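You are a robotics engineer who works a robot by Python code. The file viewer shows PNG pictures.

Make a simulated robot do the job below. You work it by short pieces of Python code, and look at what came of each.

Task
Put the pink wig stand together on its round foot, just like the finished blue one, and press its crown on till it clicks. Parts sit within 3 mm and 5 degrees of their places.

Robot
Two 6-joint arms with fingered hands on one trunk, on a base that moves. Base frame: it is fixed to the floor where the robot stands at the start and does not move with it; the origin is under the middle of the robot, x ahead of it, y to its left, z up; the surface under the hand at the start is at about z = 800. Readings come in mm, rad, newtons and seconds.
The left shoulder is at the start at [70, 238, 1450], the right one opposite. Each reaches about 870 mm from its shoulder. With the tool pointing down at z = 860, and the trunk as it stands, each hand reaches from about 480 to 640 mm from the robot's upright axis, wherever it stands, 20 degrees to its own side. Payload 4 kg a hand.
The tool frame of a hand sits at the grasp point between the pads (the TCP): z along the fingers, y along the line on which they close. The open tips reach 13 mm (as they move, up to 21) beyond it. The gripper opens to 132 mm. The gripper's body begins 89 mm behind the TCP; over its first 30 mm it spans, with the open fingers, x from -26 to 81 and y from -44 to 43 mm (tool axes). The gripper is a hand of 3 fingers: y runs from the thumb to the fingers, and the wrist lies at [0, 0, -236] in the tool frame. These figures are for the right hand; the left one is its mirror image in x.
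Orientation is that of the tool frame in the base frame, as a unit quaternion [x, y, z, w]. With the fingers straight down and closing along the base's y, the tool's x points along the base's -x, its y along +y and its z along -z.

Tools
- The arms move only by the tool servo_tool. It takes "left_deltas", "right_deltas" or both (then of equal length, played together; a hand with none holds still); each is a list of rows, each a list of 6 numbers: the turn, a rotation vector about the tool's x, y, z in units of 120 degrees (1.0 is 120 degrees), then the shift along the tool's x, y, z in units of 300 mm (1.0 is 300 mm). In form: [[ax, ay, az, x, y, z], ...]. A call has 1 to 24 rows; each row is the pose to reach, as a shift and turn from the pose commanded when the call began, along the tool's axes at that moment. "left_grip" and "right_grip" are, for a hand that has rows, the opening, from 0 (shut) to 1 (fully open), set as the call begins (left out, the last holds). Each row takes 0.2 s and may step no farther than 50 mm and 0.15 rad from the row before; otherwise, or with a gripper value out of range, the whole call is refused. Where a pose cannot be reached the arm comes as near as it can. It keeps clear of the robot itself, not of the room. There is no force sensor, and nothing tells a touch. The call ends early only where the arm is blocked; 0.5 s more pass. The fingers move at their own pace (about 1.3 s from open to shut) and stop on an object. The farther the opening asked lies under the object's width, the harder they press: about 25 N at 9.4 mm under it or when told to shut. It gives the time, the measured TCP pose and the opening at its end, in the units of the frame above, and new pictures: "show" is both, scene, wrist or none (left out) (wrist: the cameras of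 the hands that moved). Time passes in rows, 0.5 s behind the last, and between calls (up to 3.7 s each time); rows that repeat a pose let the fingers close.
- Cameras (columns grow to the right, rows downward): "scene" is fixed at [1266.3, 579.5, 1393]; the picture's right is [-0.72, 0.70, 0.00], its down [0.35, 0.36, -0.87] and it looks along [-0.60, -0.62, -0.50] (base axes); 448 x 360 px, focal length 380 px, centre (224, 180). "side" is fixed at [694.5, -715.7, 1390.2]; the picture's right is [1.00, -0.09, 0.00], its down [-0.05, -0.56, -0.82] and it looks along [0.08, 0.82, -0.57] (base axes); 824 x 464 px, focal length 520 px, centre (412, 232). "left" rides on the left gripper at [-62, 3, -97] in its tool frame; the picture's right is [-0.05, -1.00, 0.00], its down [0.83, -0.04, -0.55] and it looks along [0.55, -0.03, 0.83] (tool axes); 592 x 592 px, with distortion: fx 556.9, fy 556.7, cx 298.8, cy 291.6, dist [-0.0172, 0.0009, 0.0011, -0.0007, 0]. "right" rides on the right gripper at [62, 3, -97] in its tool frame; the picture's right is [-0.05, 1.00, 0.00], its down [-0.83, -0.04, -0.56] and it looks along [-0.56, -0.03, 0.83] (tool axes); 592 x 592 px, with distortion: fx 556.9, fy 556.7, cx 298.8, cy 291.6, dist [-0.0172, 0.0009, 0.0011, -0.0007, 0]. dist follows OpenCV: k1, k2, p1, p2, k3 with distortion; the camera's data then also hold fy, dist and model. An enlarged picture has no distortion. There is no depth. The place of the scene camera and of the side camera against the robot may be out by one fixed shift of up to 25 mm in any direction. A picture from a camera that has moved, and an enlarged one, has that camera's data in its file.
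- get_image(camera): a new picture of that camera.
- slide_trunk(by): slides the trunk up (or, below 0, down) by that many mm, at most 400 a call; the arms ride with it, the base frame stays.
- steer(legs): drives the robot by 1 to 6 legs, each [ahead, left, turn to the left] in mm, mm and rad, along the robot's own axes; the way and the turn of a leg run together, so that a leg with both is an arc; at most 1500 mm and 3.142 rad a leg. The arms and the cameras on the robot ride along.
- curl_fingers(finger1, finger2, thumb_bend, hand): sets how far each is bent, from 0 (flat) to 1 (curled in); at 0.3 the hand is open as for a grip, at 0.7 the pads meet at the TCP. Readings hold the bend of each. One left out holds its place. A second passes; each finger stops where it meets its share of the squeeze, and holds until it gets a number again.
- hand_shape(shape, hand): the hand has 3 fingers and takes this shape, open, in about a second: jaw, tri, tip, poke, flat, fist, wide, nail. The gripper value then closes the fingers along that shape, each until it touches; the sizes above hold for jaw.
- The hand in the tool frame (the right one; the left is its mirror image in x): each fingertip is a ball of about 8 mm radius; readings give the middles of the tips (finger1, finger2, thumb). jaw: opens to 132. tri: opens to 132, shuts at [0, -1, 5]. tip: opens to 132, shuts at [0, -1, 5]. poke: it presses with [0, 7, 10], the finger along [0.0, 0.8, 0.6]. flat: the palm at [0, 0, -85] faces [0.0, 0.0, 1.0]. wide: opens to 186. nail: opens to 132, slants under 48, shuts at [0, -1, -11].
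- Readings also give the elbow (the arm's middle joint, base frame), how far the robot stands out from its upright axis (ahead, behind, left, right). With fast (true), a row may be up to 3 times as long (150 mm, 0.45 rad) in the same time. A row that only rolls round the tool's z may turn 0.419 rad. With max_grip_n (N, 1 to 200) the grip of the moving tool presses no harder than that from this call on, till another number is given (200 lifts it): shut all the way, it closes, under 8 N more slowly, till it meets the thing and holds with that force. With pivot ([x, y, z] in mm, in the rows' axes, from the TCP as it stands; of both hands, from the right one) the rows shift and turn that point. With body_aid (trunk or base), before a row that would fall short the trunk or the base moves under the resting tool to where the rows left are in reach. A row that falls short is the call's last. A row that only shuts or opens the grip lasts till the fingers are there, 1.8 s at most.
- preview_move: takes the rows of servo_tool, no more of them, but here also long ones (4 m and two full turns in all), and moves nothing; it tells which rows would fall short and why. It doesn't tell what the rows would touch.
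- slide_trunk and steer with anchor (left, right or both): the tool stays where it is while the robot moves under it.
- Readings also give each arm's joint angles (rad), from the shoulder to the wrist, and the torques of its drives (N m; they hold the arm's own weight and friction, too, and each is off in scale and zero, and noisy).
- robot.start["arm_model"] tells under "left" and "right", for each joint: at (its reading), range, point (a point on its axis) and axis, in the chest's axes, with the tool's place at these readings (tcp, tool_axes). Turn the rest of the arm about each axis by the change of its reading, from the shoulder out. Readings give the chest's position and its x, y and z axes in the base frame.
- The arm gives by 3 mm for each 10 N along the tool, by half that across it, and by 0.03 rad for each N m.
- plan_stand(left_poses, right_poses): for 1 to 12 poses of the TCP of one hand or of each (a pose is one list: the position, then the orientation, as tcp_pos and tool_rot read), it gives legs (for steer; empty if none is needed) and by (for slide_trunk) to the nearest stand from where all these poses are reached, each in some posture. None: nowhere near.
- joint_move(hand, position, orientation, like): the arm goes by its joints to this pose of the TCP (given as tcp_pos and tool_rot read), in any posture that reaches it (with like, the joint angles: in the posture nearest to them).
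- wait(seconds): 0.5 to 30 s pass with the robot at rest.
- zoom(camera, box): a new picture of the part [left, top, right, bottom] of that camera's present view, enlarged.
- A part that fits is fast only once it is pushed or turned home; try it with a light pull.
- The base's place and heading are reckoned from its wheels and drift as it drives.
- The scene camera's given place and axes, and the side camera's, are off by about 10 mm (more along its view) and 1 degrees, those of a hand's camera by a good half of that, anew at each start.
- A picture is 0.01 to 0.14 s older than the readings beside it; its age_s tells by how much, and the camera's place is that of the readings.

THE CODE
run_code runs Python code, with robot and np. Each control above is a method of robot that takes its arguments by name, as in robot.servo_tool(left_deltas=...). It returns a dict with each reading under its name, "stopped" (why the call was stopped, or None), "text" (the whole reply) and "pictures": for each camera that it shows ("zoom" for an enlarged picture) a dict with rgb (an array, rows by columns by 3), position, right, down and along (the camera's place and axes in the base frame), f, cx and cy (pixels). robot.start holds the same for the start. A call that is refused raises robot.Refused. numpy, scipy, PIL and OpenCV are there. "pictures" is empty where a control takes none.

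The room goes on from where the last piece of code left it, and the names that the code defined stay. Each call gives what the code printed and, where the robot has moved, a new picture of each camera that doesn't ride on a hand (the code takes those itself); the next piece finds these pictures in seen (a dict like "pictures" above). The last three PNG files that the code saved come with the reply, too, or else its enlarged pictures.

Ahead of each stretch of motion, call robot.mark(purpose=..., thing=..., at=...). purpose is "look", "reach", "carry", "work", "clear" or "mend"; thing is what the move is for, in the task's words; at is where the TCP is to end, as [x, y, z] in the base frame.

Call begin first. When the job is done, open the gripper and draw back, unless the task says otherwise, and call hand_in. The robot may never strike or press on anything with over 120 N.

Request:
begin()

```text
The code runs in /workdir/runs/start0.
t: 0.0
left_tcp_pos: [595.9, 209.3, 1072.6]
left_tool_rot: [0.0, 1.0, 0.0, -0.001]
left_finger_gap: 131.8
left_shape: jaw
left_bend: [0.3, 0.3, 0.3]
left_fingertips: [[-11.7, 73.7, 5.7], [12.2, 74.4, 4.6], [0.4, -74.9, 4.6]]
left_joint angles: [0.663, -0.066, 0.0, 1.304, -0.056, -1.965, 1.588]
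left_joint torques: [16.0, -1.09, -1.71, 7.63, -0.15, -0.06, 0.05]
left_elbow: [290.8, 217.3, 1214.8]
right_tcp_pos: [455.4, -245.0, 1010.0]
right_tool_rot: [0.0, 1.0, -0.001, 0.0]
right_finger_gap: 132.0
right_shape: jaw
right_bend: [0.3, 0.3, 0.3]
right_fingertips: [[11.7, 74.1, 5.0], [-12.4, 73.5, 4.5], [0.5, -75.1, 4.7]]
right_joint angles: [0.173, 0.03, 0.0, 1.84, 0.033, -2.011, -1.562]
right_joint torques: [10.91, 0.55, -0.35, 6.45, 0.05, -0.16, -0.1]
right_elbow: [150.7, -247.0, 1140.0]
trunk travel left (down, up): [-895.0, 45.0]
robot x, y, heading: [-0.3, -0.0, 0.002]
stands out: [684.0, 235.0, 296.0, 331.0]
chest position: [4.4, -0.2, 1448.1]
chest axes: [[1.0, 0.0, -0.0027], [0.0, 1.0, 0.0001], [0.0027, -0.0001, 1.0]]
at 0 s; pictures: scene, side
```

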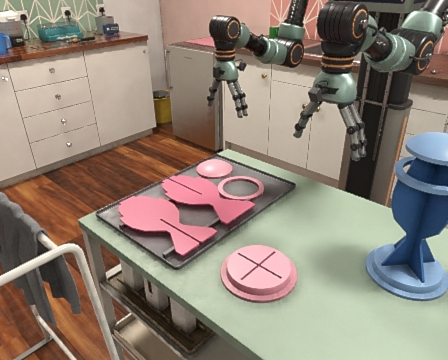

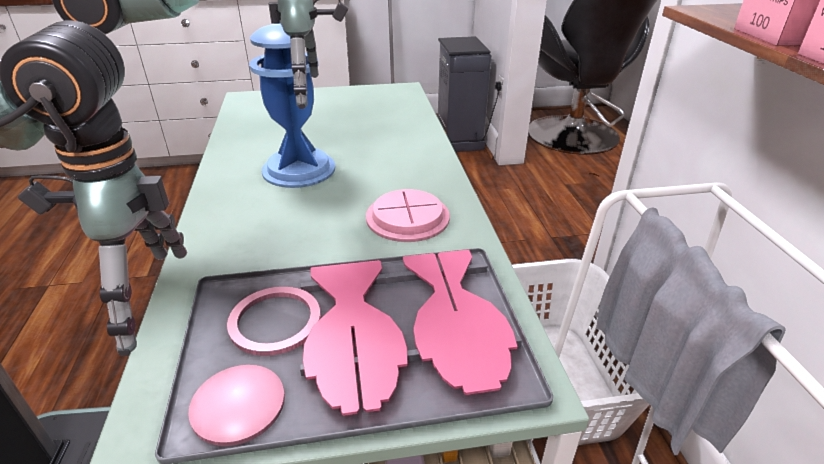

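```python
import numpy as np, json
from PIL import Image
print(robot.start.keys())
print(robot.start['arm_model'])
for k,v in robot.start['pictures'].items():
    print(k,{a:b for a,b in v.items() if a!='rgb'})
def z(cam,box,name):
    r=robot.zoom(camera=cam,box=box)
    p=r['pictures']['zoom']
    Image.fromarray(np.asarray(p['rgb']).astype(np.uint8)).save(name+'.png')
    print(name,p['rgb'].shape,{a:b for a,b in p.items() if a!='rgb'})
    return p
Z={}
Z['s_plates']=z('side',[280,230,540,430],'s_plates')
Z['s_blue']=z('side',[210,10,390,200],'s_blue')
Z['c_blue']=z('scene',[330,120,448,310],'c_blue')
```

```text
dict_keys(['stopped', 'text', 't', 'left_tcp_pos', 'left_tool_rot', 'left_finger_gap', 'left_shape', 'left_bend', 'left_fingertips', 'left_joint angles', 'left_joint torques', 'left_elbow', 'right_tcp_pos', 'right_tool_rot', 'right_finger_gap', 'right_shape', 'right_bend', 'right_fingertips', 'right_joint angles', 'right_joint torques', 'right_elbow', 'trunk travel left (down, up)', 'robot x, y, heading', 'stands out', 'chest position', 'chest axes', 'pictures', 'arm_model'])
{'left': {'at': [0.66392, -0.06562, 0.0, 1.30341, -0.05637, -1.96594, 1.58912], 'range': [[-1.15192, 2.96706], [-0.40143, 2.56563], [0.0, 0.0], [0.03491, 2.51327], [-2.86234, 2.86234], [-2.00713, 2.00713], [-3.00197, 3.00197]], 'point': [[66.0, 168.0, 0.6], [66.0, 237.8, 0.6], [125.4, 231.5, -74.8], [287.3, 216.8, -232.3], [391.9, 213.2, -220.5], [589.4, 209.5, -137.0], [589.7, 209.5, -192.0]], 'axis': [[0.0, -1.0, 0.0001], [0.7859, 0.0001, 0.6183], [0.0, 0.0, 0.0], [-0.0406, -0.9978, 0.0517], [-0.921, 0.0173, -0.3892], [-0.0187, -0.9998, -0.0002], [-0.0046, -0.0001, 1.0]], 'slides': [False, False, False, False, False, False, False], 'tcp': [590.5, 209.5, -373.4], 'tool_axes': [[-1.0,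 0.0004, -0.0046], [0.0004, 1.0, 0.0001], [0.0046, 0.0001, -1.0]]}, 'right': {'at': [0.17261, 0.02985, 0.0, 1.84028, 0.03246, -2.01097, -1.5619], 'range': [[-1.15192, 2.96706], [-0.40143, 2.56563], [0.0, 0.0], [0.03491, 2.51327], [-2.86234, 2.86234], [-2.00713, 2.00713], [-3.00197, 3.00197]], 'point': [[66.0, -167.7, 0.6], [66.0, -237.5, 0.6], [82.8, -240.4, -94.0], [151.4, -247.1, -309.6], [255.4, -247.1, -293.2], [449.0, -245.4, -200.9], [449.2, -245.4, -255.9]], 'axis': [[0.0, -1.0, 0.0001], [-0.9847, 0.0, -0.1744], [0.0, 0.0, 0.0], [-0.0052, -0.9996, 0.0295], [0.9027, 0.008, 0.4301], [0.0087, -1.0, 0.0002], [0.0045, -0.0002, -1.0]], 'slides': [False, False, False, False, False, False, False], 'tcp': [450.1, -245.5, -437.3], 'tool_axes': [[-1.0, 0.0001, -0.0045], [0.0001, 1.0, -0.0002], [0.0045, -0.0002, -1.0]]}}
scene {'position': array([1266.3,  579.5, 1393. ]), 'right': array([-0.7176,  0.6965,  0.    ]), 'down': array([ 0.3464,  0.3569, -0.8675]), 'along': array([-0.6042, -0.6225, -0.4974]), 'f': 379.7, 'cx': 224.0, 'cy': 180.0, 'age_s': 0.069}
right {'position': array([ 393.2, -242.9, 1106.6]), 'right': array([0.0513, 0.9986, 0.    ]), 'down': array([ 0.8313, -0.0427,  0.5541]), 'along': array([ 0.5535, -0.0284, -0.8324]), 'f': 556.9, 'cx': 298.8, 'cy': 291.6, 'fy': 556.7, 'dist': array([-0.0172,  0.0009,  0.0011, -0.0007,  0.    ]), 'model': 'radial', 'age_s': 0.04}
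left {'position': array([ 657.2,  213.3, 1170.4]), 'right': array([ 0.0501, -0.9988, -0.    ]), 'down': array([-0.8306, -0.0417,  0.5552]), 'along': array([-0.5546, -0.0278, -0.8316]), 'f': 556.9, 'cx': 298.8, 'cy': 291.6, 'fy': 556.7, 'dist': array([-0.0172,  0.0009,  0.0011, -0.0007,  0.    ]), 'model': 'radial', 'age_s': 0.037}
side {'position': array([ 694.5, -715.7, 1390.2]), 'right': array([ 0.9955, -0.0949,  0.    ]), 'down': array([-0.0539, -0.565 , -0.8233]), 'along': array([ 0.0782,  0.8196, -0.5676]), 'f': 520.4, 'cx': 412.0, 'cy': 232.0, 'age_s': 0.105}
s_plates (464, 824, 3) {'position': array([ 694.5, -715.7, 1390.2]), 'right': array([ 0.9955, -0.0949,  0.    ]), 'down': array([-0.0539, -0.565 , -0.8233]), 'along': array([ 0.0782,  0.8196, -0.5676]), 'f': 1207.3, 'cx': 416.6, 'cy': 4.6, 'age_s': 0.105}
s_blue (464, 824, 3) {'position': array([ 694.5, -715.7, 1390.2]), 'right': array([ 0.9955, -0.0949,  0.    ]), 'down': array([-0.0539, -0.565 , -0.8233]), 'along': array([ 0.0782,  0.8196, -0.5676]), 'f': 1270.8, 'cx': 685.5, 'cy': 542.1, 'age_s': 0.105}
c_blue (360, 448, 3) {'position': array([1266.3,  579.5, 1393. ]), 'right': array([-0.7176,  0.6965,  0.    ]), 'down': array([ 0.3464,  0.3569, -0.8675]), 'along': array([-0.6042, -0.6225, -0.4974]), 'f': 719.4, 'cx': 23.6, 'cy': 113.7, 'age_s': 0.069}
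at 0 s; pictures: s_plates.png, s_blue.png, c_blue.png
```

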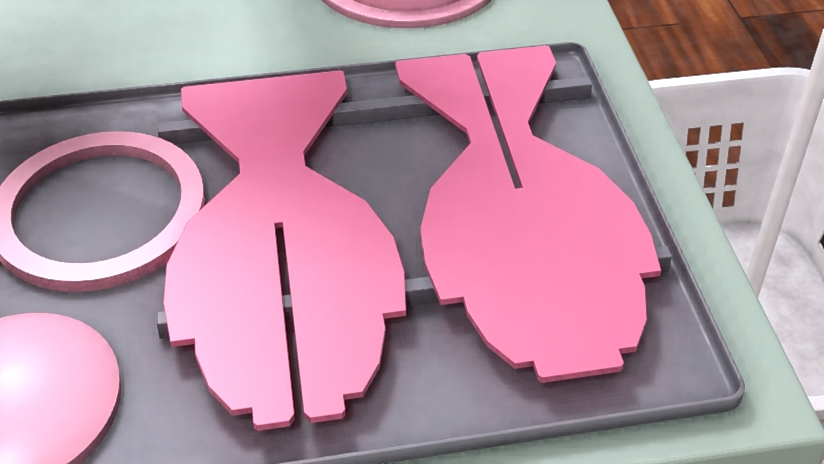

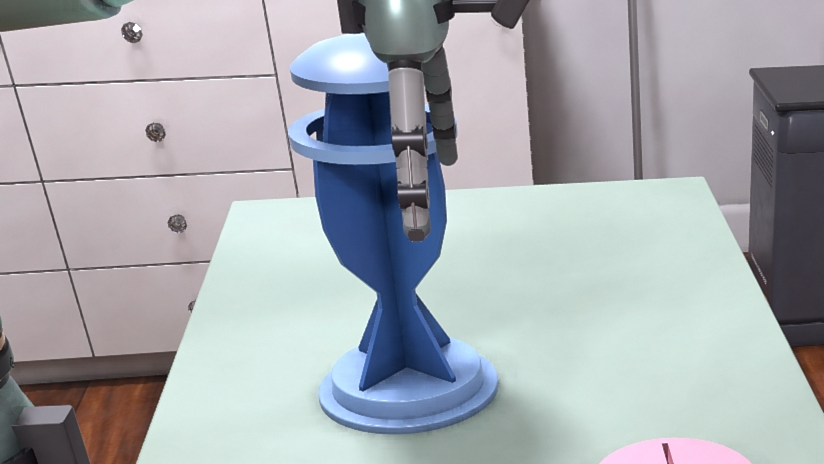

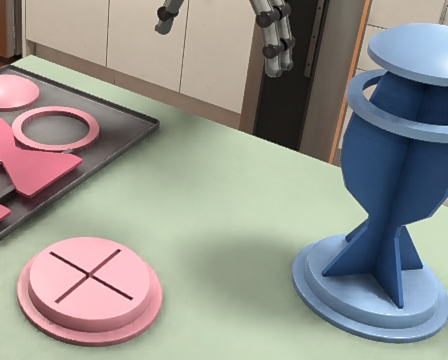

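```python
def gi(cam,name=None):
    r=robot.get_image(camera=cam)
    p=r['pictures'][cam]
    Image.fromarray(np.asarray(p['rgb']).astype(np.uint8)).save((name or cam)+'.png')
    return p
Z['r0']=gi('right','r0'); Z['l0']=gi('left','l0')
Z['s_ring']=z('side',[170,270,370,460],'s_ring')
```

```text
s_ring (464, 824, 3) {'position': array([ 694.5, -715.7, 1390.2]), 'right': array([ 0.9955, -0.0949,  0.    ]), 'down': array([-0.0539, -0.565 , -0.8233]), 'along': array([ 0.0782,  0.8196, -0.5676]), 'f': 1270.8, 'cx': 758.8, 'cy': -92.8, 'age_s': 0.105}
at 0 s; pictures: r0.png, l0.png, s_ring.png
```

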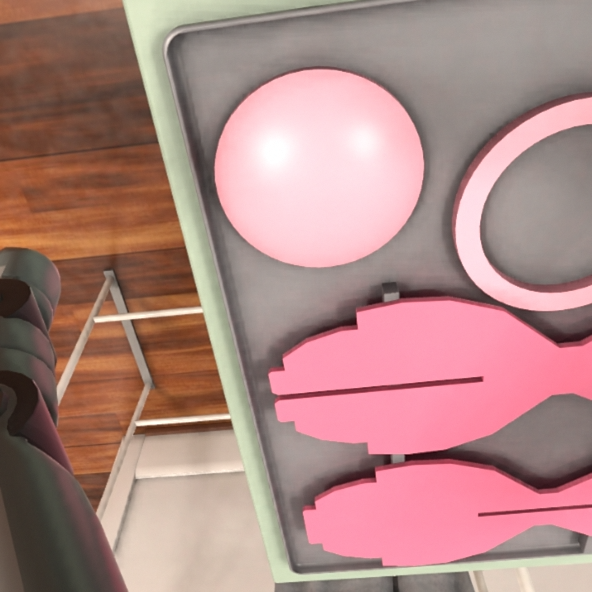

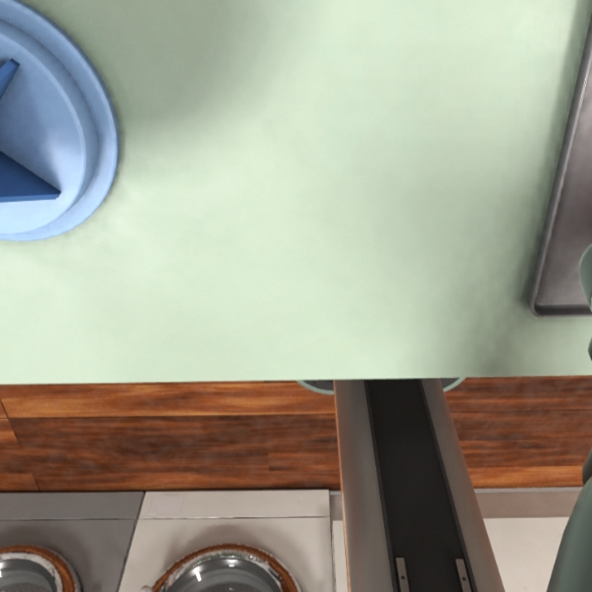

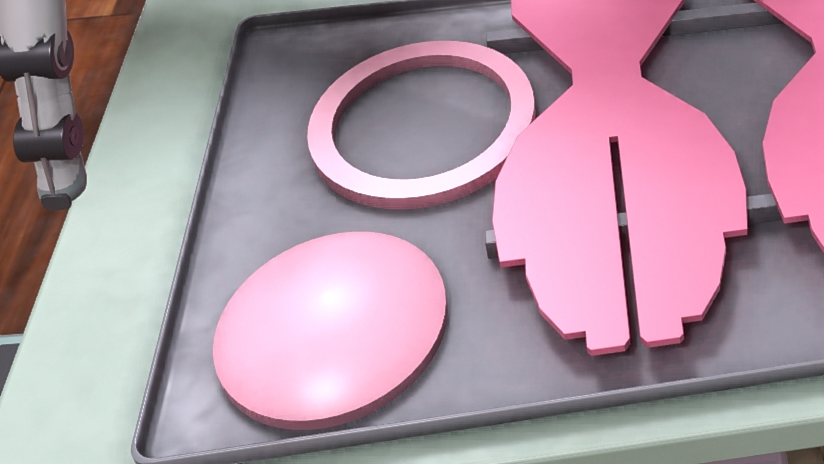

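```python
Z['s_foot']=z('side',[340,175,478,253],'s_foot')
Z['c_foot']=z('scene',[215,236,305,308],'c_foot')
Z['c_tray']=z('scene',[105,135,285,279],'c_tray')
```

```text
s_foot (464, 824, 3) {'position': array([ 694.5, -715.7, 1390.2]), 'right': array([ 0.9955, -0.0949,  0.    ]), 'down': array([-0.0539, -0.565 , -0.8233]), 'along': array([ 0.0782,  0.8196, -0.5676]), 'f': 3095.6, 'cx': 429.8, 'cy': 339.1, 'age_s': 0.105}
c_foot (360, 448, 3) {'position': array([1266.3,  579.5, 1393. ]), 'right': array([-0.7176,  0.6965,  0.    ]), 'down': array([ 0.3464,  0.3569, -0.8675]), 'along': array([-0.6042, -0.6225, -0.4974]), 'f': 1889.9, 'cx': 44.8, 'cy': -278.0, 'age_s': 0.069}
c_tray (360, 448, 3) {'position': array([1266.3,  579.5, 1393. ]), 'right': array([-0.7176,  0.6965,  0.    ]), 'down': array([ 0.3464,  0.3569, -0.8675]), 'along': array([-0.6042, -0.6225, -0.4974]), 'f': 944.9, 'cx': 296.2, 'cy': 112.8, 'age_s': 0.069}
at 0 s; pictures: s_foot.png, c_foot.png, c_tray.png
```

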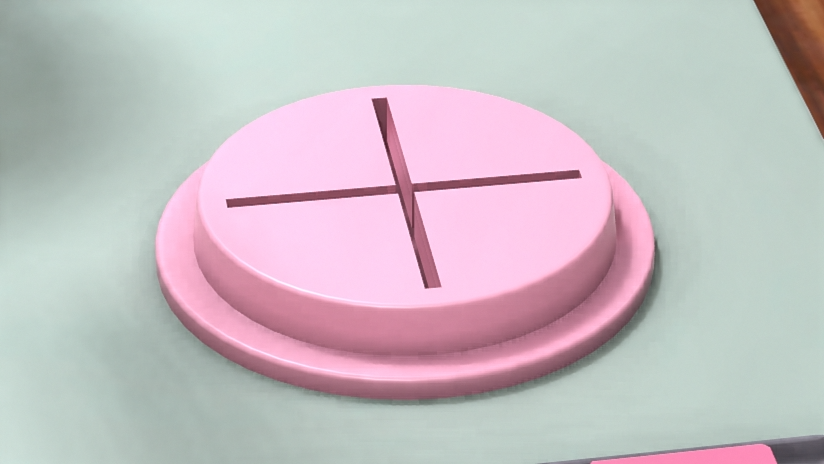

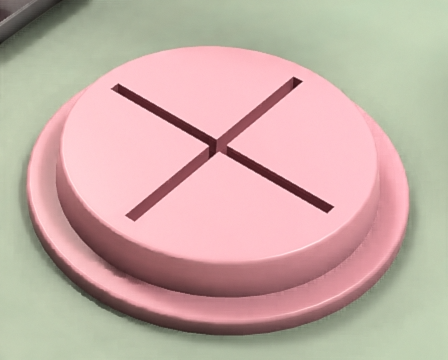

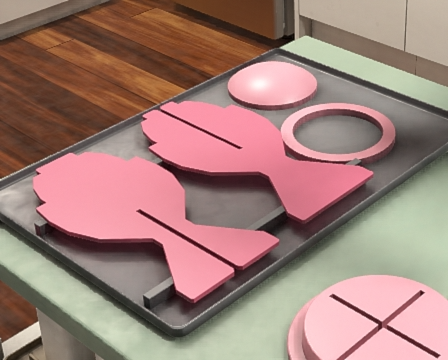

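```python
Z['s_pA_top']=z('side',[290,340,428,418],'s_pA_top')
Z['s_p_bot']=z('side',[300,240,490,347],'s_p_bot')
Z['s_pB_top']=z('side',[400,322,538,400],'s_pB_top')
```

```text
s_pA_top (464, 824, 3) {'position': array([ 694.5, -715.7, 1390.2]), 'right': array([ 0.9955, -0.0949,  0.    ]), 'down': array([-0.0539, -0.565 , -0.8233]), 'along': array([ 0.0782,  0.8196, -0.5676]), 'f': 3095.6, 'cx': 727.3, 'cy': -642.5, 'age_s': 0.105}
s_p_bot (464, 824, 3) {'position': array([ 694.5, -715.7, 1390.2]), 'right': array([ 0.9955, -0.0949,  0.    ]), 'down': array([-0.0539, -0.565 , -0.8233]), 'along': array([ 0.0782,  0.8196, -0.5676]), 'f': 2256.6, 'cx': 485.7, 'cy': -34.7, 'age_s': 0.105}
s_pB_top (464, 824, 3) {'position': array([ 694.5, -715.7, 1390.2]), 'right': array([ 0.9955, -0.0949,  0.    ]), 'down': array([-0.0539, -0.565 , -0.8233]), 'along': array([ 0.0782,  0.8196, -0.5676]), 'f': 3095.6, 'cx': 72.9, 'cy': -535.4, 'age_s': 0.105}
at 0 s; pictures: s_pA_top.png, s_p_bot.png, s_pB_top.png
```

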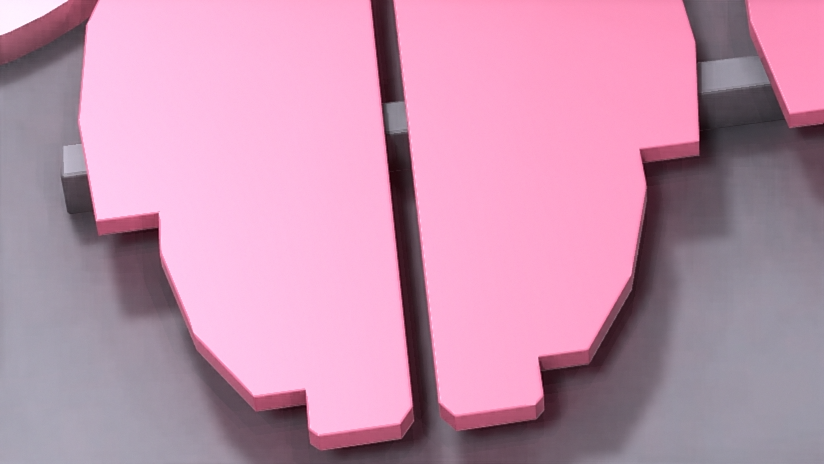

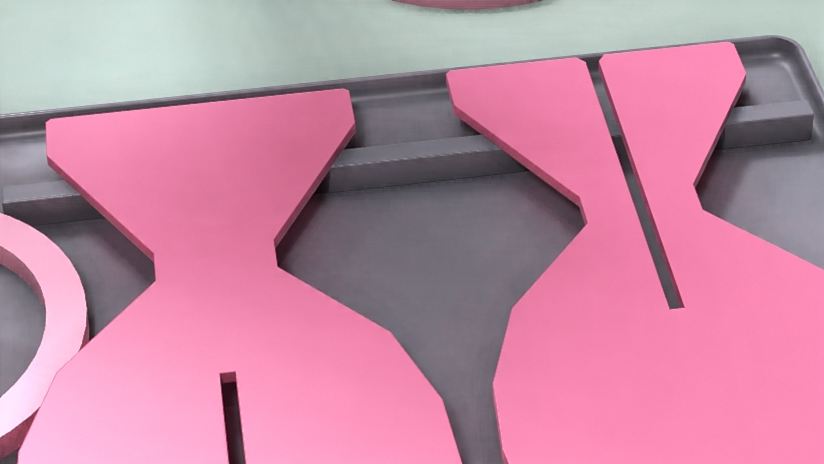

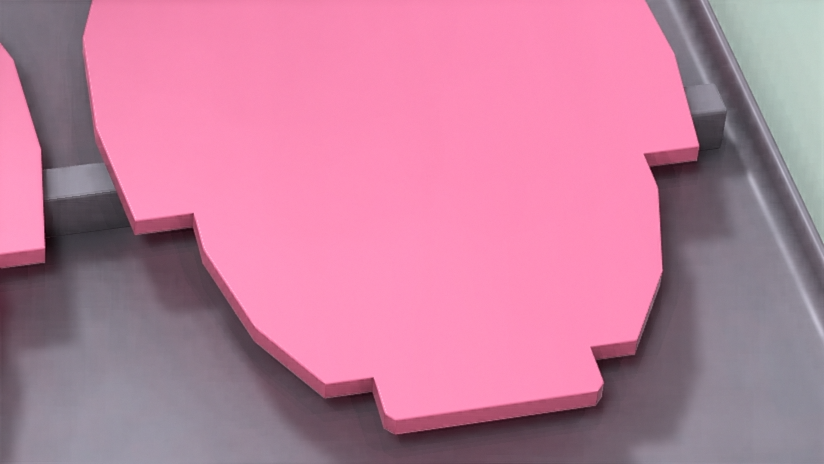

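```python
Z['c_pB_bot']=z('scene',[150,205,225,265],'c_pB_bot')
Z['c_pA_bot']=z('scene',[195,170,270,230],'c_pA_bot')
Z['c_p_top']=z('scene',[110,165,200,237],'c_p_top')
```

```text
c_pB_bot (360, 448, 3) {'position': array([1266.3,  579.5, 1393. ]), 'right': array([-0.7176,  0.6965,  0.    ]), 'down': array([ 0.3464,  0.3569, -0.8675]), 'along': array([-0.6042, -0.6225, -0.4974]), 'f': 2267.8, 'cx': 442.0, 'cy': -148.5, 'age_s': 0.069}
c_pA_bot (360, 448, 3) {'position': array([1266.3,  579.5, 1393. ]), 'right': array([-0.7176,  0.6965,  0.    ]), 'down': array([ 0.3464,  0.3569, -0.8675]), 'along': array([-0.6042, -0.6225, -0.4974]), 'f': 2267.8, 'cx': 173.2, 'cy': 60.5, 'age_s': 0.069}
c_p_top (360, 448, 3) {'position': array([1266.3,  579.5, 1393. ]), 'right': array([-0.7176,  0.6965,  0.    ]), 'down': array([ 0.3464,  0.3569, -0.8675]), 'along': array([-0.6042, -0.6225, -0.4974]), 'f': 1889.9, 'cx': 567.5, 'cy': 75.5, 'age_s': 0.069}
at 0 s; pictures: c_pB_bot.png, c_pA_bot.png, c_p_top.png
```

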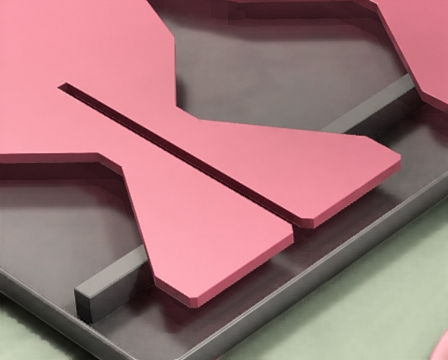

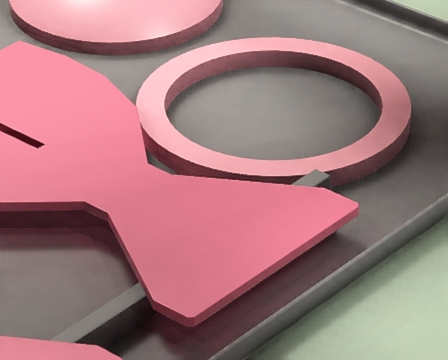

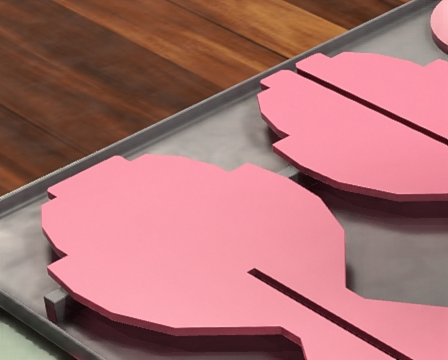

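```python
import cv2
from scipy.spatial.transform import Rotation as Rot
def ray(p,u,v):
    if 'dist' in p:
        K=np.array([[p['f'],0,p['cx']],[0,p.get('fy',p['f']),p['cy']],[0,0,1]])
        x,y=cv2.undistortPoints(np.array([[[u,v]]],float),K,np.array(p['dist'],float))[0,0]
    else:
        x=(u-p['cx'])/p['f']; y=(v-p['cy'])/p['f']
    d=np.array(p['along'])+x*np.array(p['right'])+y*np.array(p['down'])
    return np.array(p['position'],float), d/np.linalg.norm(d)
def onz(p,u,v,zz):
    o,d=ray(p,u,v); return o+d*(zz-o[2])/d[2]
def tri(*obs):
    A=np.zeros((3,3));b=np.zeros(3);rs=[]
    for p,u,v in obs:
        o,d=ray(p,u,v);M=np.eye(3)-np.outer(d,d);A+=M;b+=M@o;rs.append((o,M))
    X=np.linalg.solve(A,b)
    return X,[round(float(np.linalg.norm(M@(X-o))),1) for o,M in rs]
def proj(p,X):
    d=np.array(X,float)-np.array(p['position'])
    x=d@np.array(p['right'])/(d@np.array(p['along']));y=d@np.array(p['down'])/(d@np.array(p['along']))
    if 'dist' in p:
        k1,k2,p1,p2,k3=p['dist'];r2=x*x+y*y;c=1+k1*r2+k2*r2*r2
        x,y=x*c+2*p1*x*y+p2*(r2+2*x*x),y*c+p1*(r2+2*y*y)+2*p2*x*y
    return np.array([p['cx']+p['f']*x,p['cy']+p.get('fy',p['f'])*y])
np.set_printoptions(precision=1,suppress=True)
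print('foot')
for n,a,b in [('c',(405,189),(217,147)),('-x',(227,203),(298,79)),('+x',(580,174),(130,219)),('+y',(379,98),(332,210)),('-y',(432,288),(114,87))]:
    print(n,tri((Z['s_foot'],*a),(Z['c_foot'],*b)))
print('plates')
print('B slot end',tri((Z['s_p_bot'],676,308),(Z['c_pB_bot'],62,85)),tri((Z['s_p_bot'],676,308),(Z['r0'],479,515)),tri((Z['c_pB_bot'],62,85),(Z['r0'],479,515)))
print('A slot end',tri((Z['s_p_bot'],228,372),(Z['c_pA_bot'],42,144)),tri((Z['s_p_bot'],228,372),(Z['r0'],483,379)),tri((Z['c_pA_bot'],42,144),(Z['r0'],483,379)))
print('A sh-x',tri((Z['s_pA_top'],96,220),(Z['r0'],357,310)))
print('A sh+x',tri((Z['s_pA_top'],698,142),(Z['r0'],369,454)), tri((Z['s_pA_top'],698,142),(Z['c_p_top'],273,144)))
print('B sh+x',tri((Z['s_pB_top'],698,147),(Z['r0'],383,565)), tri((Z['s_pB_top'],698,147),(Z['c_p_top'],47,268)))
```

```text
foot
c (array([775.8, 187.1, 825.2]), [4.4, 4.4])
-x (array([714.7, 182.9, 825.2]), [5.0, 5.0])
+x (array([836.3, 191.3, 826.1]), [3.3, 3.3])
+y (array([771.6, 246.8, 827.1]), [4.4, 4.4])
-y (array([779.2, 127.6, 823.9]), [4.0, 4.0])
plates
B slot end (array([ 823.3, -113. ,  814.5]), [0.9, 0.9]) (array([ 823. , -111.3,  815.6]), [1.7, 1.7]) (array([ 825.4, -110.2,  816.2]), [0.7, 0.7])
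A slot end (array([ 660.8, -131.7,  813.9]), [3.1, 3.1]) (array([ 659.6, -131.9,  820.3]), [3.0, 3.0]) (array([ 666.9, -127.9,  816.2]), [0.5, 0.5])
A sh-x (array([ 596.6, -220.2,  817.4]), [5.3, 5.3])
A sh+x (array([ 737.3, -208.9,  815.1]), [4.1, 4.1]) (array([ 736.7, -211. ,  810.9]), [1.2, 1.2])
B sh+x (array([ 902.4, -190.6,  811.2]), [2.2, 2.2]) (array([ 899.4, -193.1,  811.8]), [1.7, 1.7])
at 0 s; pictures: none, as the robot has not moved
```

```python
Z['s_rh']=z('side',[40,220,288,360],'s_rh')
Z['s_base']=z('side',[0,340,220,464],'s_base')
Z['c_hands']=z('scene',[190,20,390,180],'c_hands')
for n,(u,v) in dict(t1=(227,92),t2=(421,82),t3=(587,421),t4=(93,460)).items(): print(n,onz(robot.start['pictures']['side'],u,v,800))
for (u,v) in [(0,383),(300,380),(591,376)]: print('edge l',onz(Z['l0'],u,v,800))
for (u,v) in [(124,0),(275,582),(591,572)]: print('edge r',onz(Z['r0'],u,v,800))
for zz in (100,200,300,400):
    print(zz,[onz(Z['l0'],u,v,zz) for u,v in [(297,382),(330,393),(445,391),(465,379)]])
```

```text
s_rh (464, 824, 3) {'position': array([ 694.5, -715.7, 1390.2]), 'right': array([ 1. , -0.1,  0. ]), 'down': array([-0.1, -0.6, -0.8]), 'along': array([ 0.1,  0.8, -0.6]), 'f': 1724.7, 'cx': 1233.9, 'cy': 39.8, 'age_s': 0.105}
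s_base (464, 824, 3) {'position': array([ 694.5, -715.7, 1390.2]), 'right': array([ 1. , -0.1,  0. ]), 'down': array([-0.1, -0.6, -0.8]), 'along': array([ 0.1,  0.8, -0.6]), 'f': 1947.2, 'cx': 1541.7, 'cy': -404.1, 'age_s': 0.105}
c_hands (360, 448, 3) {'position': array([1266.3,  579.5, 1393. ]), 'right': array([-0.7,  0.7,  0. ]), 'down': array([ 0.3,  0.4, -0.9]), 'along': array([-0.6, -0.6, -0.5]), 'f': 850.4, 'cx': 76.2, 'cy': 359.2, 'age_s': 0.069}
t1 [249.1 998.6 800. ]
t2 [ 892.8 1036.9  800. ]
t3 [ 962.4 -319.   800. ]
t4 [ 341.2 -315.   800. ]
edge l [297.8 465.1 800. ]
edge l [315.2 195.1 800. ]
edge l [332.7 -65.  800. ]
edge r [ 420.  -330.5  800. ]
edge r [ 950.5 -295.7  800. ]
edge r [950.8  23.4 800. ]
100 [array([-338.4,  168. ,  100. ]), array([-373.1,   79.4,  100. ]), array([-351.1, -222.2,  100. ]), array([-306.6, -265.8,  100. ])]
200 [array([-245.4,  172.3,  200. ]), array([-276.8,   91.9,  200. ]), array([-256.9, -181.5,  200. ]), array([-216.5, -221. ,  200. ])]
300 [array([-152.4,  176.5,  300. ]), array([-180.6,  104.4,  300. ]), array([-162.7, -140.8,  300. ]), array([-126.5, -176.2,  300. ])]
400 [array([-59.4, 180.7, 400. ]), array([-84.3, 116.9, 400. ]), array([ -68.5, -100.2,  400. ]), array([ -36.4, -131.5,  400. ])]
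at 0 s; pictures: s_rh.png, s_base.png, c_hands.png
```

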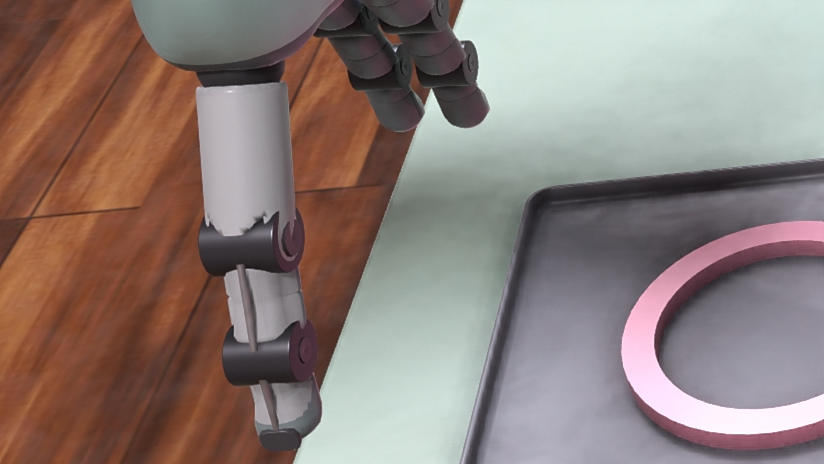

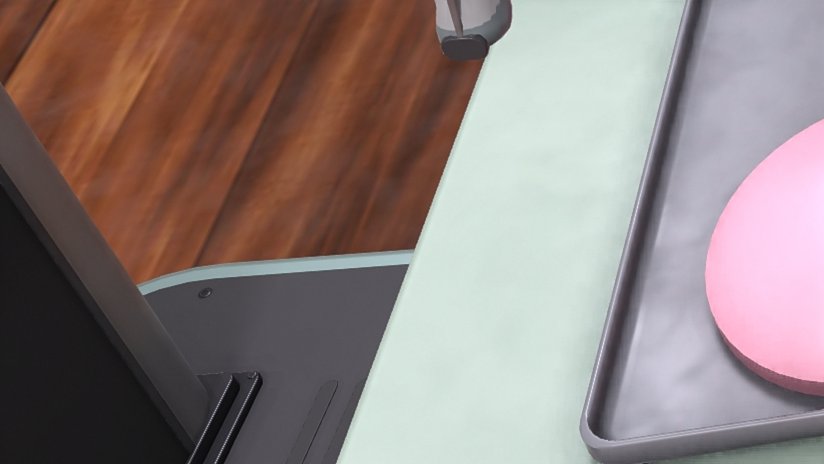

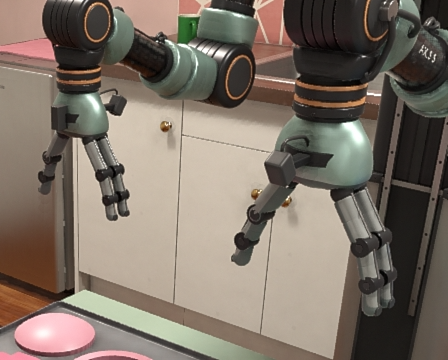

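```python
Z['c_under']=z('scene',[60,210,247,360],'c_under')
Z['s_under']=z('side',[330,330,640,464],'s_under')
Z['l_base']=z('left',[270,340,490,560],'l_base')
def Rm(x,zv):
    x=np.array(x,float);zv=np.array(zv,float);zv/=np.linalg.norm(zv);x-=zv*(x@zv);x/=np.linalg.norm(x)
    return np.column_stack([x,np.cross(zv,x),zv])
def P(p,R): return list(map(float,p))+list(map(float,Rot.from_matrix(R).as_quat()))
gA=P([656,-75,817],Rm([0,-1,0],[0,0,-1])); gB=P([820,-60,817],Rm([0,-1,0],[0,0,-1]))
iA=P([776,187,885],Rm([0,0,1],[1,0,0])); iB=P([776,187,885],Rm([0,0,1],[0,1,0])); iB2=P([776,187,1100],Rm([0,0,1],[0,1,0]))
for ps in ([gA],[gB],[iA],[iB],[gA,iA],[gB,iB,iB2],[gA,gB,iA,iB,iB2]):
    print(robot.plan_stand(right_poses=ps)['text'])
```

```text
c_under (360, 448, 3) {'position': array([1266.3,  579.5, 1393. ]), 'right': array([-0.7,  0.7,  0. ]), 'down': array([ 0.3,  0.4, -0.9]), 'along': array([-0.6, -0.6, -0.5]), 'f': 909.6, 'cx': 392.9, 'cy': -71.2, 'age_s': 0.069}
s_under (464, 824, 3) {'position': array([ 694.5, -715.7, 1390.2]), 'right': array([ 1. , -0.1,  0. ]), 'down': array([-0.1, -0.6, -0.8]), 'along': array([ 0.1,  0.8, -0.6]), 'f': 1383.2, 'cx': 218.0, 'cy': -152.7, 'age_s': 0.105}
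l_base (592, 592, 3) {'position': array([ 657.2,  213.3, 1170.4]), 'right': array([ 0.1, -1. , -0. ]), 'down': array([-0.8, -0. ,  0.6]), 'along': array([-0.6, -0. , -0.8]), 'f': 1489.3, 'cx': 77.1, 'cy': -129.5, 'age_s': 0.037}
legs: [[0.0, 75.0, 0.0], [0.0, 0.0, 0.524]]
by: -200.0
legs: [[0.0, 0.0, 1.047]]
by: -300.0
legs: [[0.0, 75.0, 0.0], [0.0, 0.0, 0.524]]
by: -400.0
legs: [[0.0, -75.0, 0.0], [0.0, 0.0, 1.047]]
by: -500.0
legs: [[0.0, 75.0, 0.0], [0.0, 0.0, 0.524]]
by: -400.0
legs: [[0.0, -75.0, 0.0], [0.0, 0.0, 1.047]]
by: -400.0
legs: None
by: None
at 0 s; pictures: scene, side, c_under.png, s_under.png, l_base.png
```

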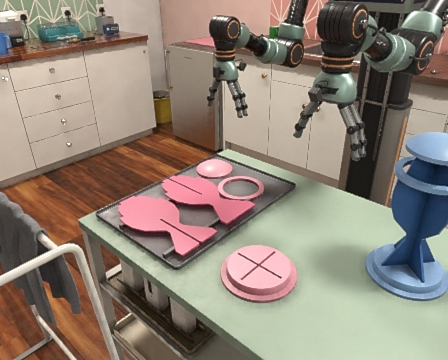

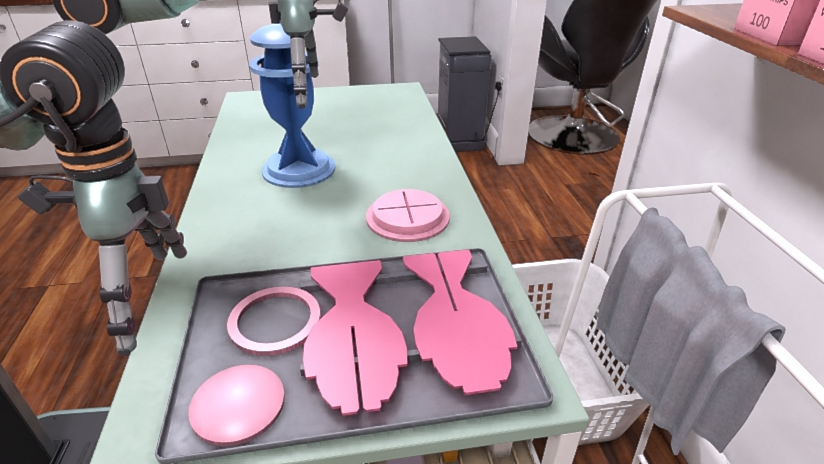

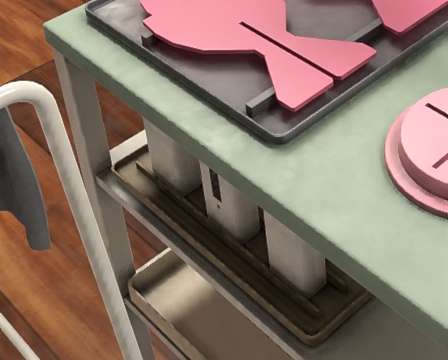

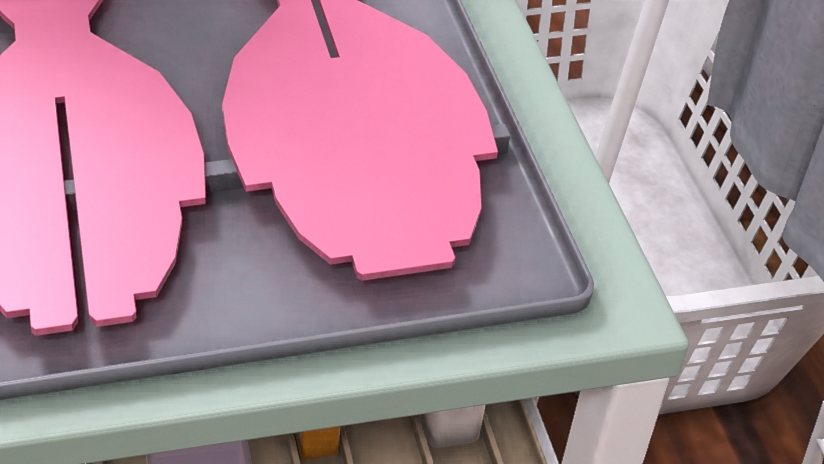

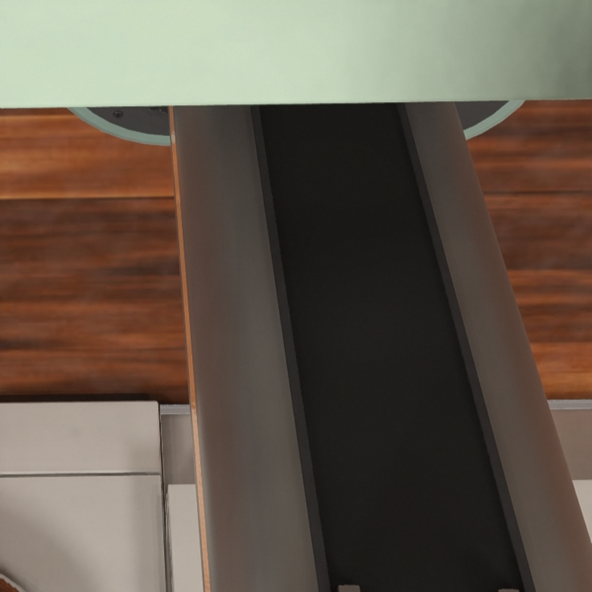

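```python
for zz in (200,250,300):
    print(zz,[onz(Z['s_base'],u,v,zz) for u,v in [(139,284),(170,272),(205,265),(414,250)]])
    print(zz,[onz(Z['l_base'],u,v,zz) for u,v in [(68,108),(110,132),(170,146),(466,141),(500,123),(526,100)]])
# blue stand
print('blue foot',[onz(Z['s_blue'],u,v,806) for u,v in [(319,392),(498,378),(408,428)]])
print('blue foot l',[onz(Z['l0'],u,v,806) for u,v in [(40,2),(117,140),(20,237)]])
# plate A outline from side camera
zz=817
pts={'bl':('s_p_bot',51,119),'bl2':('s_p_bot',45,124),'bl3':('s_p_bot',47,154),'nl1':('s_p_bot',153,254),'nl2':('s_p_bot',155,281),'l4':('s_p_bot',57,372),'l5':('s_p_bot',19,452),
'br':('s_p_bot',344,89),'br2':('s_p_bot',350,92),'br3':('s_p_bot',355,121),'nr1':('s_p_bot',274,241),'nr2':('s_p_bot',277,266),'r4':('s_p_bot',391,331),'r5':('s_p_bot',443,400),
'se':('s_p_bot',228,372),'sel':('s_p_bot',220,373),'ser':('s_p_bot',236,372),'l6':('s_pA_top',78,122),'shl':('s_pA_top',96,220),'shl2':('s_pA_top',159,212),'l7':('s_pA_top',160,250),'l8':('s_pA_top',193,332),'l9':('s_pA_top',253,397),'tl0':('s_pA_top',305,390),'tl1':('s_pA_top',308,428),'tl2':('s_pA_top',320,436),'tl3':('s_pA_top',401,424),'tl4':('s_pA_top',412,409),'tr4':('s_pA_top',439,405),'tr3':('s_pA_top',455,417),'tr2':('s_pA_top',536,405),'tr1':('s_pA_top',544,395),'tr0':('s_pA_top',539,357),'r9':('s_pA_top',588,350),'shr2':('s_pA_top',640,149),'shr':('s_pA_top',698,142),'r6':('s_pA_top',695,42)}
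W={k:onz(Z[c],u,v,zz) for k,(c,u,v) in pts.items()}
o=(W['bl']+W['br'])/2; t=(W['tl3']+W['tr3'])/2; es=(t-o)/np.linalg.norm(t-o); ew=np.cross([0,0,1],es)
print(o,t,np.degrees(np.arctan2(es[0],-es[1])))
for k,w in W.items(): print(k,round((w-o)@ew,1),round((w-o)@es,1))
print('ring',[onz(Z['s_ring'],u,v,812) for u,v in [(307,130),(535,105),(440,41),(395,198),(331,130),(511,108)]])
print('crown',[onz(Z['s_ring'],u,v,808) for u,v in [(213,350),(446,300),(305,422)]])
```

```text
200 [array([-217.7,  238.5,  200. ]), array([-200.5,  246.9,  200. ]), array([-178.3,  250.7,  200. ]), array([-33.6, 249.8, 200. ])]
200 [array([-240.5,  176.3,  200. ]), array([-267.2,  137.7,  200. ]), array([-281.6,   83.1,  200. ]), array([-262.2, -180. ,  200. ]), array([-239.2, -205.8,  200. ]), array([-211. , -222.8,  200. ])]
250 [array([-179.3,  198.4,  250. ]), array([-162.9,  206.5,  250. ]), array([-141.6,  210.1,  250. ]), array([ -3. , 209.2, 250. ])]
250 [array([-194.2,  178.2,  250. ]), array([-219.6,  141.6,  250. ]), array([-233.2,   89.8,  250. ]), array([-214.9, -159.8,  250. ]), array([-193. , -184.2,  250. ]), array([-166.3, -200.3,  250. ])]
300 [array([-141. ,  158.3,  300. ]), array([-125.3,  166. ,  300. ]), array([-105. ,  169.5,  300. ]), array([ 27.5, 168.6, 300. ])]
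300 [array([-148. ,  180.1,  300. ]), array([-172. ,  145.5,  300. ]), array([-184.8,   96.5,  300. ]), array([-167.5, -139.5,  300. ]), array([-146.8, -162.6,  300. ]), array([-121.6, -177.9,  300. ])]
blue foot [array([442.9, 419.2, 806. ]), array([616.3, 432.4, 806. ]), array([535.5, 338.7, 806. ])]
blue foot l [array([611.2, 363.2, 806. ]), array([529.8, 328.4, 806. ]), array([452.6, 409.9, 806. ])]
[646.6  23.3 817. ] [ 669.9 -287.8  817. ] 4.279412545607558
bl -60.0 -0.2
bl2 -62.4 2.7
bl3 -61.8 22.2
nl1 -23.1 89.1
nl2 -23.1 104.2
l4 -59.7 145.9
l5 -73.0 182.3
br 60.0 0.2
br2 62.2 2.6
br3 61.9 22.0
nr1 22.6 89.4
nr2 22.4 103.6
r4 59.9 145.3
r5 73.2 182.5
se 0.1 156.1
sel -2.8 156.2
ser 2.9 156.6
l6 -75.2 213.5
shl -71.1 244.2
shl2 -56.6 244.3
l7 -56.6 255.5
l8 -49.8 279.8
l9 -37.3 299.4
tl0 -25.9 299.5
tl1 -25.9 309.5
tl2 -23.4 312.0
tl3 -5.9 311.9
tl4 -3.2 308.4
tr4 2.7 308.4
tr3 5.9 312.1
tr2 23.6 312.0
tr1 25.7 309.7
tr0 25.8 299.6
r9 36.8 299.6
shr2 56.6 244.6
shr 70.5 244.8
r6 75.0 213.3
ring [array([ 462.9, -103.1,  812. ]), array([606.8, -93.8, 812. ]), array([537.9, -22.9, 812. ]), array([ 526.9, -167. ,  812. ]), array([ 478.2, -104.6,  812. ]), array([591.4, -95.1, 812. ])]
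crown [array([ 443.7, -263.6,  808. ]), array([ 564.5, -242.4,  808. ]), array([ 501.2, -312.1,  808. ])]
at 0 s; pictures: none, as the robot has not moved
```

```python
from scipy.optimize import least_squares
AM=robot.start['arm_model']
def rotm(a,t):
    a=a/np.linalg.norm(a);K=np.array([[0,-a[2],a[1]],[a[2],0,-a[0]],[-a[1],a[0],0]])
    return np.eye(3)+np.sin(t)*K+(1-np.cos(t))*K@K
JI=[0,1,3,4,5,6]
def fk(h,q,full=False):
    m=AM[h];R=np.eye(3);t=np.zeros(3);pts=[];axs=[]
    for k,i in enumerate(JI):
        p=np.array(m['point'][i]);a=np.array(m['axis'][i])
        pts.append(R@p+t);axs.append(R@a)
        Ri=rotm(a,q[k]-m['at'][i]); t=R@(p-Ri@p)+t; R=R@Ri
    pos=R@np.array(m['tcp'])+t; Rt=R@np.array(m['tool_axes']).T
    return (pos,Rt,np.array(pts),np.array(axs)) if full else (pos,Rt)
LIM={h:np.array([AM[h]['range'][i] for i in JI]) for h in AM}
def Rz(a): return rotm(np.array([0,0,1.]),a)
def tochest(st,p,R):
    x,y,hd,zc=st; Rb=Rz(hd); c=np.array([x,y,0])+Rb@np.array([4.4,0,zc])
    return Rb.T@(np.array(p)-c),Rb.T@R
def fromchest(st,p):
    x,y,hd,zc=st; Rb=Rz(hd); c=np.array([x,y,0])+Rb@np.array([4.4,0,zc]); return (Rb@np.array(p).T).T+c
def ik(h,st,p,R,q0,it=60):
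    pc,Rc=tochest(st,p,R);q=np.array(q0,float)
    for _ in range(it):
        pos,Rt,pts,axs=fk(h,q,True)
        e=np.r_[(pc-pos)/300,Rot.from_matrix(Rc@Rt.T).as_rotvec()]
        if np.linalg.norm(e)<1e-4: break
        J=np.vstack([np.cross(axs,pos-pts).T/300,axs.T])
        dq=J.T@np.linalg.solve(J@J.T+1e-4*np.eye(6),e)
        n=np.abs(dq).max()
        if n>0.3: dq*=0.3/n
        q=np.clip(q+dq,LIM[h][:,0],LIM[h][:,1])
    return q,np.linalg.norm(e)
def margin(h,q): return np.minimum(q-LIM[h][:,0],LIM[h][:,1]-q)
qR0=np.array(robot.start['right_joint angles'])[JI]; qL0=np.array(robot.start['left_joint angles'])[JI]
np.set_printoptions(precision=2,suppress=True,linewidth=160)
a4=np.radians(4.1); T4=Rz(a4)
RgP=T4@Rm([0,-1,0],[0,0,-1]); RiX=T4@Rm([0,0,1],[1,0,0]); RiY=T4@Rm([0,0,1],[0,1,0])
poses={'gA':([654,-73,822],RgP),'iXhi':([776,187,960],RiX),'iX':([776,187,903],RiX),'gB':([819,-55,822],RgP),'iY':([776,187,903],RiY),'iYhi':([776,187,1235],RiY)}
rng=np.random.default_rng(0)
def allik(h,st,p,R,n=12):
    out=[]
    for i in range(n):
        q0=rng.uniform(LIM[h][:,0],LIM[h][:,1]); q0[:3]=[0.6,0.4,1.2]
        q,e=ik(h,st,p,R,q0)
        if e<1e-3 and not any(np.abs(q-o).max()<0.05 for o in out): out.append(q)
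    return out
for st in [(10,0,np.radians(50),1100),(10,0,np.radians(50),1250),(10,-40,np.radians(60),1150)]:
    print(st)
    for k,(p,R) in poses.items():
        for q in allik('right',st,p,R): print('  ',k,q,'m',margin('right',q).min().round(2),'elbow',fromchest(st,fk('right',q,True)[2][2]).round())
```

```text
(10, 0, np.float64(0.8726646259971648), 1100)
   iXhi [ 0.3   0.23  1.86 -0.88 -1.01  2.44] m 0.56 elbow [371. -53. 812.]
   iXhi [ 0.3   0.23  1.86  2.26  1.01 -0.7 ] m 0.6 elbow [371. -53. 812.]
   iX [ 0.23  0.21  1.76 -1.   -0.92  2.61] m 0.4 elbow [352. -64. 802.]
   iX [ 0.23  0.21  1.76  2.14  0.92 -0.54] m 0.61 elbow [352. -64. 802.]
   gB [ 0.71  0.95  1.01  0.71 -1.9  -2.81] m 0.11 elbow [ 530. -157.  979.]
   gB [ 0.7   0.95  1.02 -2.43  1.9   0.33] m 0.11 elbow [ 530. -157.  979.]
   gB [-0.92  2.19  1.01 -0.61  1.06  0.29] m 0.24 elbow [ 544. -140. 1190.]
   iY [ 0.45  0.84  0.96  2.31 -1.21  0.01] m 0.56 elbow [ 497. -161.  922.]
   iYhi [-0.46  2.21  1.1  -2.32 -1.15 -0.16] m 0.35 elbow [ 505. -179. 1260.]
   iYhi [ 1.11  0.93  1.1   1.88 -1.36  0.76] m 0.64 elbow [ 553. -122. 1042.]
   iYhi [ 1.11  0.93  1.1  -1.26  1.36 -2.38] m 0.62 elbow [ 553. -122. 1042.]
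   iYhi [-0.46  2.21  1.1   0.82  1.15  2.98] m 0.02 elbow [ 505. -179. 1260.]
(10, 0, np.float64(0.8726646259971648), 1250)
   iXhi [ 0.17  0.17  1.54  1.87  0.81 -0.2 ] m 0.57 elbow [332. -68. 944.]
   iXhi [ 0.17  0.17  1.54 -1.27 -0.81  2.94] m 0.06 elbow [332. -68. 944.]
   iX [0.18 0.14 1.35 1.67 0.77 0.05] m 0.54 elbow [328. -62. 944.]
   gB [ 0.61  0.82  0.74  0.64 -1.55 -2.91] m 0.09 elbow [ 513. -133. 1089.]
   gB [ 0.61  0.82  0.74 -2.5   1.55  0.24] m 0.36 elbow [ 513. -133. 1089.]
   iYhi [ 0.61  1.02  1.2   2.23 -1.15  0.44] m 0.63 elbow [ 525. -181. 1131.]
   iYhi [ 0.61  1.02  1.2  -0.91  1.15 -2.7 ] m 0.3 elbow [ 525. -181. 1131.]
(10, -40, np.float64(1.0471975511965976), 1150)
   iXhi [ 0.15  0.44  1.82  2.23  1.13 -0.42] m 0.63 elbow [ 407. -103.  869.]
   iXhi [ 0.15  0.44  1.82 -0.91 -1.13  2.72] m 0.28 elbow [ 407. -103.  869.]
   iX [ 0.11  0.39  1.7   2.1   1.04 -0.26] m 0.76 elbow [ 387. -104.  859.]
   iX [ 0.11  0.39  1.7  -1.04 -1.04  2.88] m 0.13 elbow [ 387. -103.  859.]
   gB [ 0.22  1.24  1.07  1.18 -1.61 -2.63] m 0.37 elbow [ 540. -204. 1056.]
   gB [ 0.22  1.24  1.07 -1.96  1.61  0.51] m 0.39 elbow [ 540. -205. 1056.]
   iY [ 0.19  0.97  0.91  2.63 -1.15 -0.21] m 0.23 elbow [ 512. -175.  979.]
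   iY [ 0.19  0.97  0.91 -0.51  1.15  2.93] m 0.07 elbow [ 512. -175.  979.]
   iYhi [ 0.43  1.45  1.25  2.62 -0.99  0.45] m 0.24 elbow [ 548. -219. 1127.]
   iYhi [ 0.09  1.69  1.25 -0.01  0.92 -2.98] m 0.02 elbow [ 539. -234. 1193.]
   iYhi [ 0.43  1.45  1.25 -0.52  0.99 -2.69] m 0.31 elbow [ 548. -219. 1127.]
at 0 s; pictures: none, as the robot has not moved
```

```python
LgP=T4@Rm([0,1,0],[0,0,-1]); LiX=T4@Rm([0,0,-1],[1,0,0]); LiY=T4@Rm([0,0,-1],[0,1,0])
posesL={'gA':([654,-73,822],LgP),'iXhi':([776,187,960],LiX),'iX':([776,187,903],LiX),'iXhh':([776,187,1235],LiX),'gB':([819,-55,822],LgP),'iY':([776,187,903],LiY),'iYhi':([776,187,1235],LiY)}
for st in [(10,-100,np.radians(-55),1150),(10,-100,np.radians(-55),1300),(10,-200,np.radians(-55),1200),(10,-200,np.radians(-75),1200)]:
    print(st,'shoulder',fromchest(st,[66,238,0]))
    for k,(p,R) in posesL.items():
        for q in allik('left',st,p,R,16):
            if q[1]<1.6: print('  ',k,q,'m',margin('left',q).min().round(2),'elbow',fromchest(st,fk('left',q,True)[2][2]).round())
```

```text
(10, -100, np.float64(-0.9599310885968813), 1150) shoulder [ 245.34  -21.16 1150.  ]
   gB [ 0.43  1.09  1.04 -2.19  1.72 -2.59] m 0.29 elbow [ 529.   70. 1029.]
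   gB [ 0.43  1.1   1.04  0.96 -1.72  0.56] m 0.29 elbow [ 529.   70. 1029.]
(10, -100, np.float64(-0.9599310885968813), 1300) shoulder [ 245.34  -21.16 1300.  ]
   gA [-0.38  1.19  1.64  1.16 -1.22  1.1 ] m 0.77 elbow [ 479.  163. 1178.]
   gA [-0.38  1.19  1.64 -1.98  1.22 -2.04] m 0.77 elbow [ 479.  163. 1178.]
   iX [-0.96  1.02  1.37 -1.07 -1.17 -1.92] m 0.19 elbow [ 399.  234. 1179.]
   iX [-0.96  1.02  1.37  2.07  1.17  1.22] m 0.19 elbow [ 399.  234. 1179.]
   gB [ 0.52  0.86  0.62  0.73 -1.4   0.36] m 0.59 elbow [ 519.   12. 1134.]
(10, -200, np.float64(-0.9599310885968813), 1200) shoulder [ 245.34 -121.16 1200.  ]
   gB [ 0.06  1.27  0.93  1.29 -1.44  0.42] m 0.57 elbow [ 516.   25. 1107.]
   gB [ 0.06  1.27  0.93 -1.85  1.44 -2.72] m 0.28 elbow [ 516.   25. 1107.]
   iY [0.25 0.95 0.56 2.64 1.77 0.36] m 0.22 elbow [ 502.  -33. 1027.]
   iY [ 0.25  0.95  0.57 -0.5  -1.77 -2.78] m 0.22 elbow [ 502.  -33. 1027.]
(10, -200, np.float64(-1.3089969389957472), 1200) shoulder [ 258.11 -206.4  1200.  ]
   iY [-0.57  1.14  0.48  0.41 -1.6  -2.54] m 0.41 elbow [ 527.  -85. 1071.]
at 0 s; pictures: none, as the robot has not moved
```

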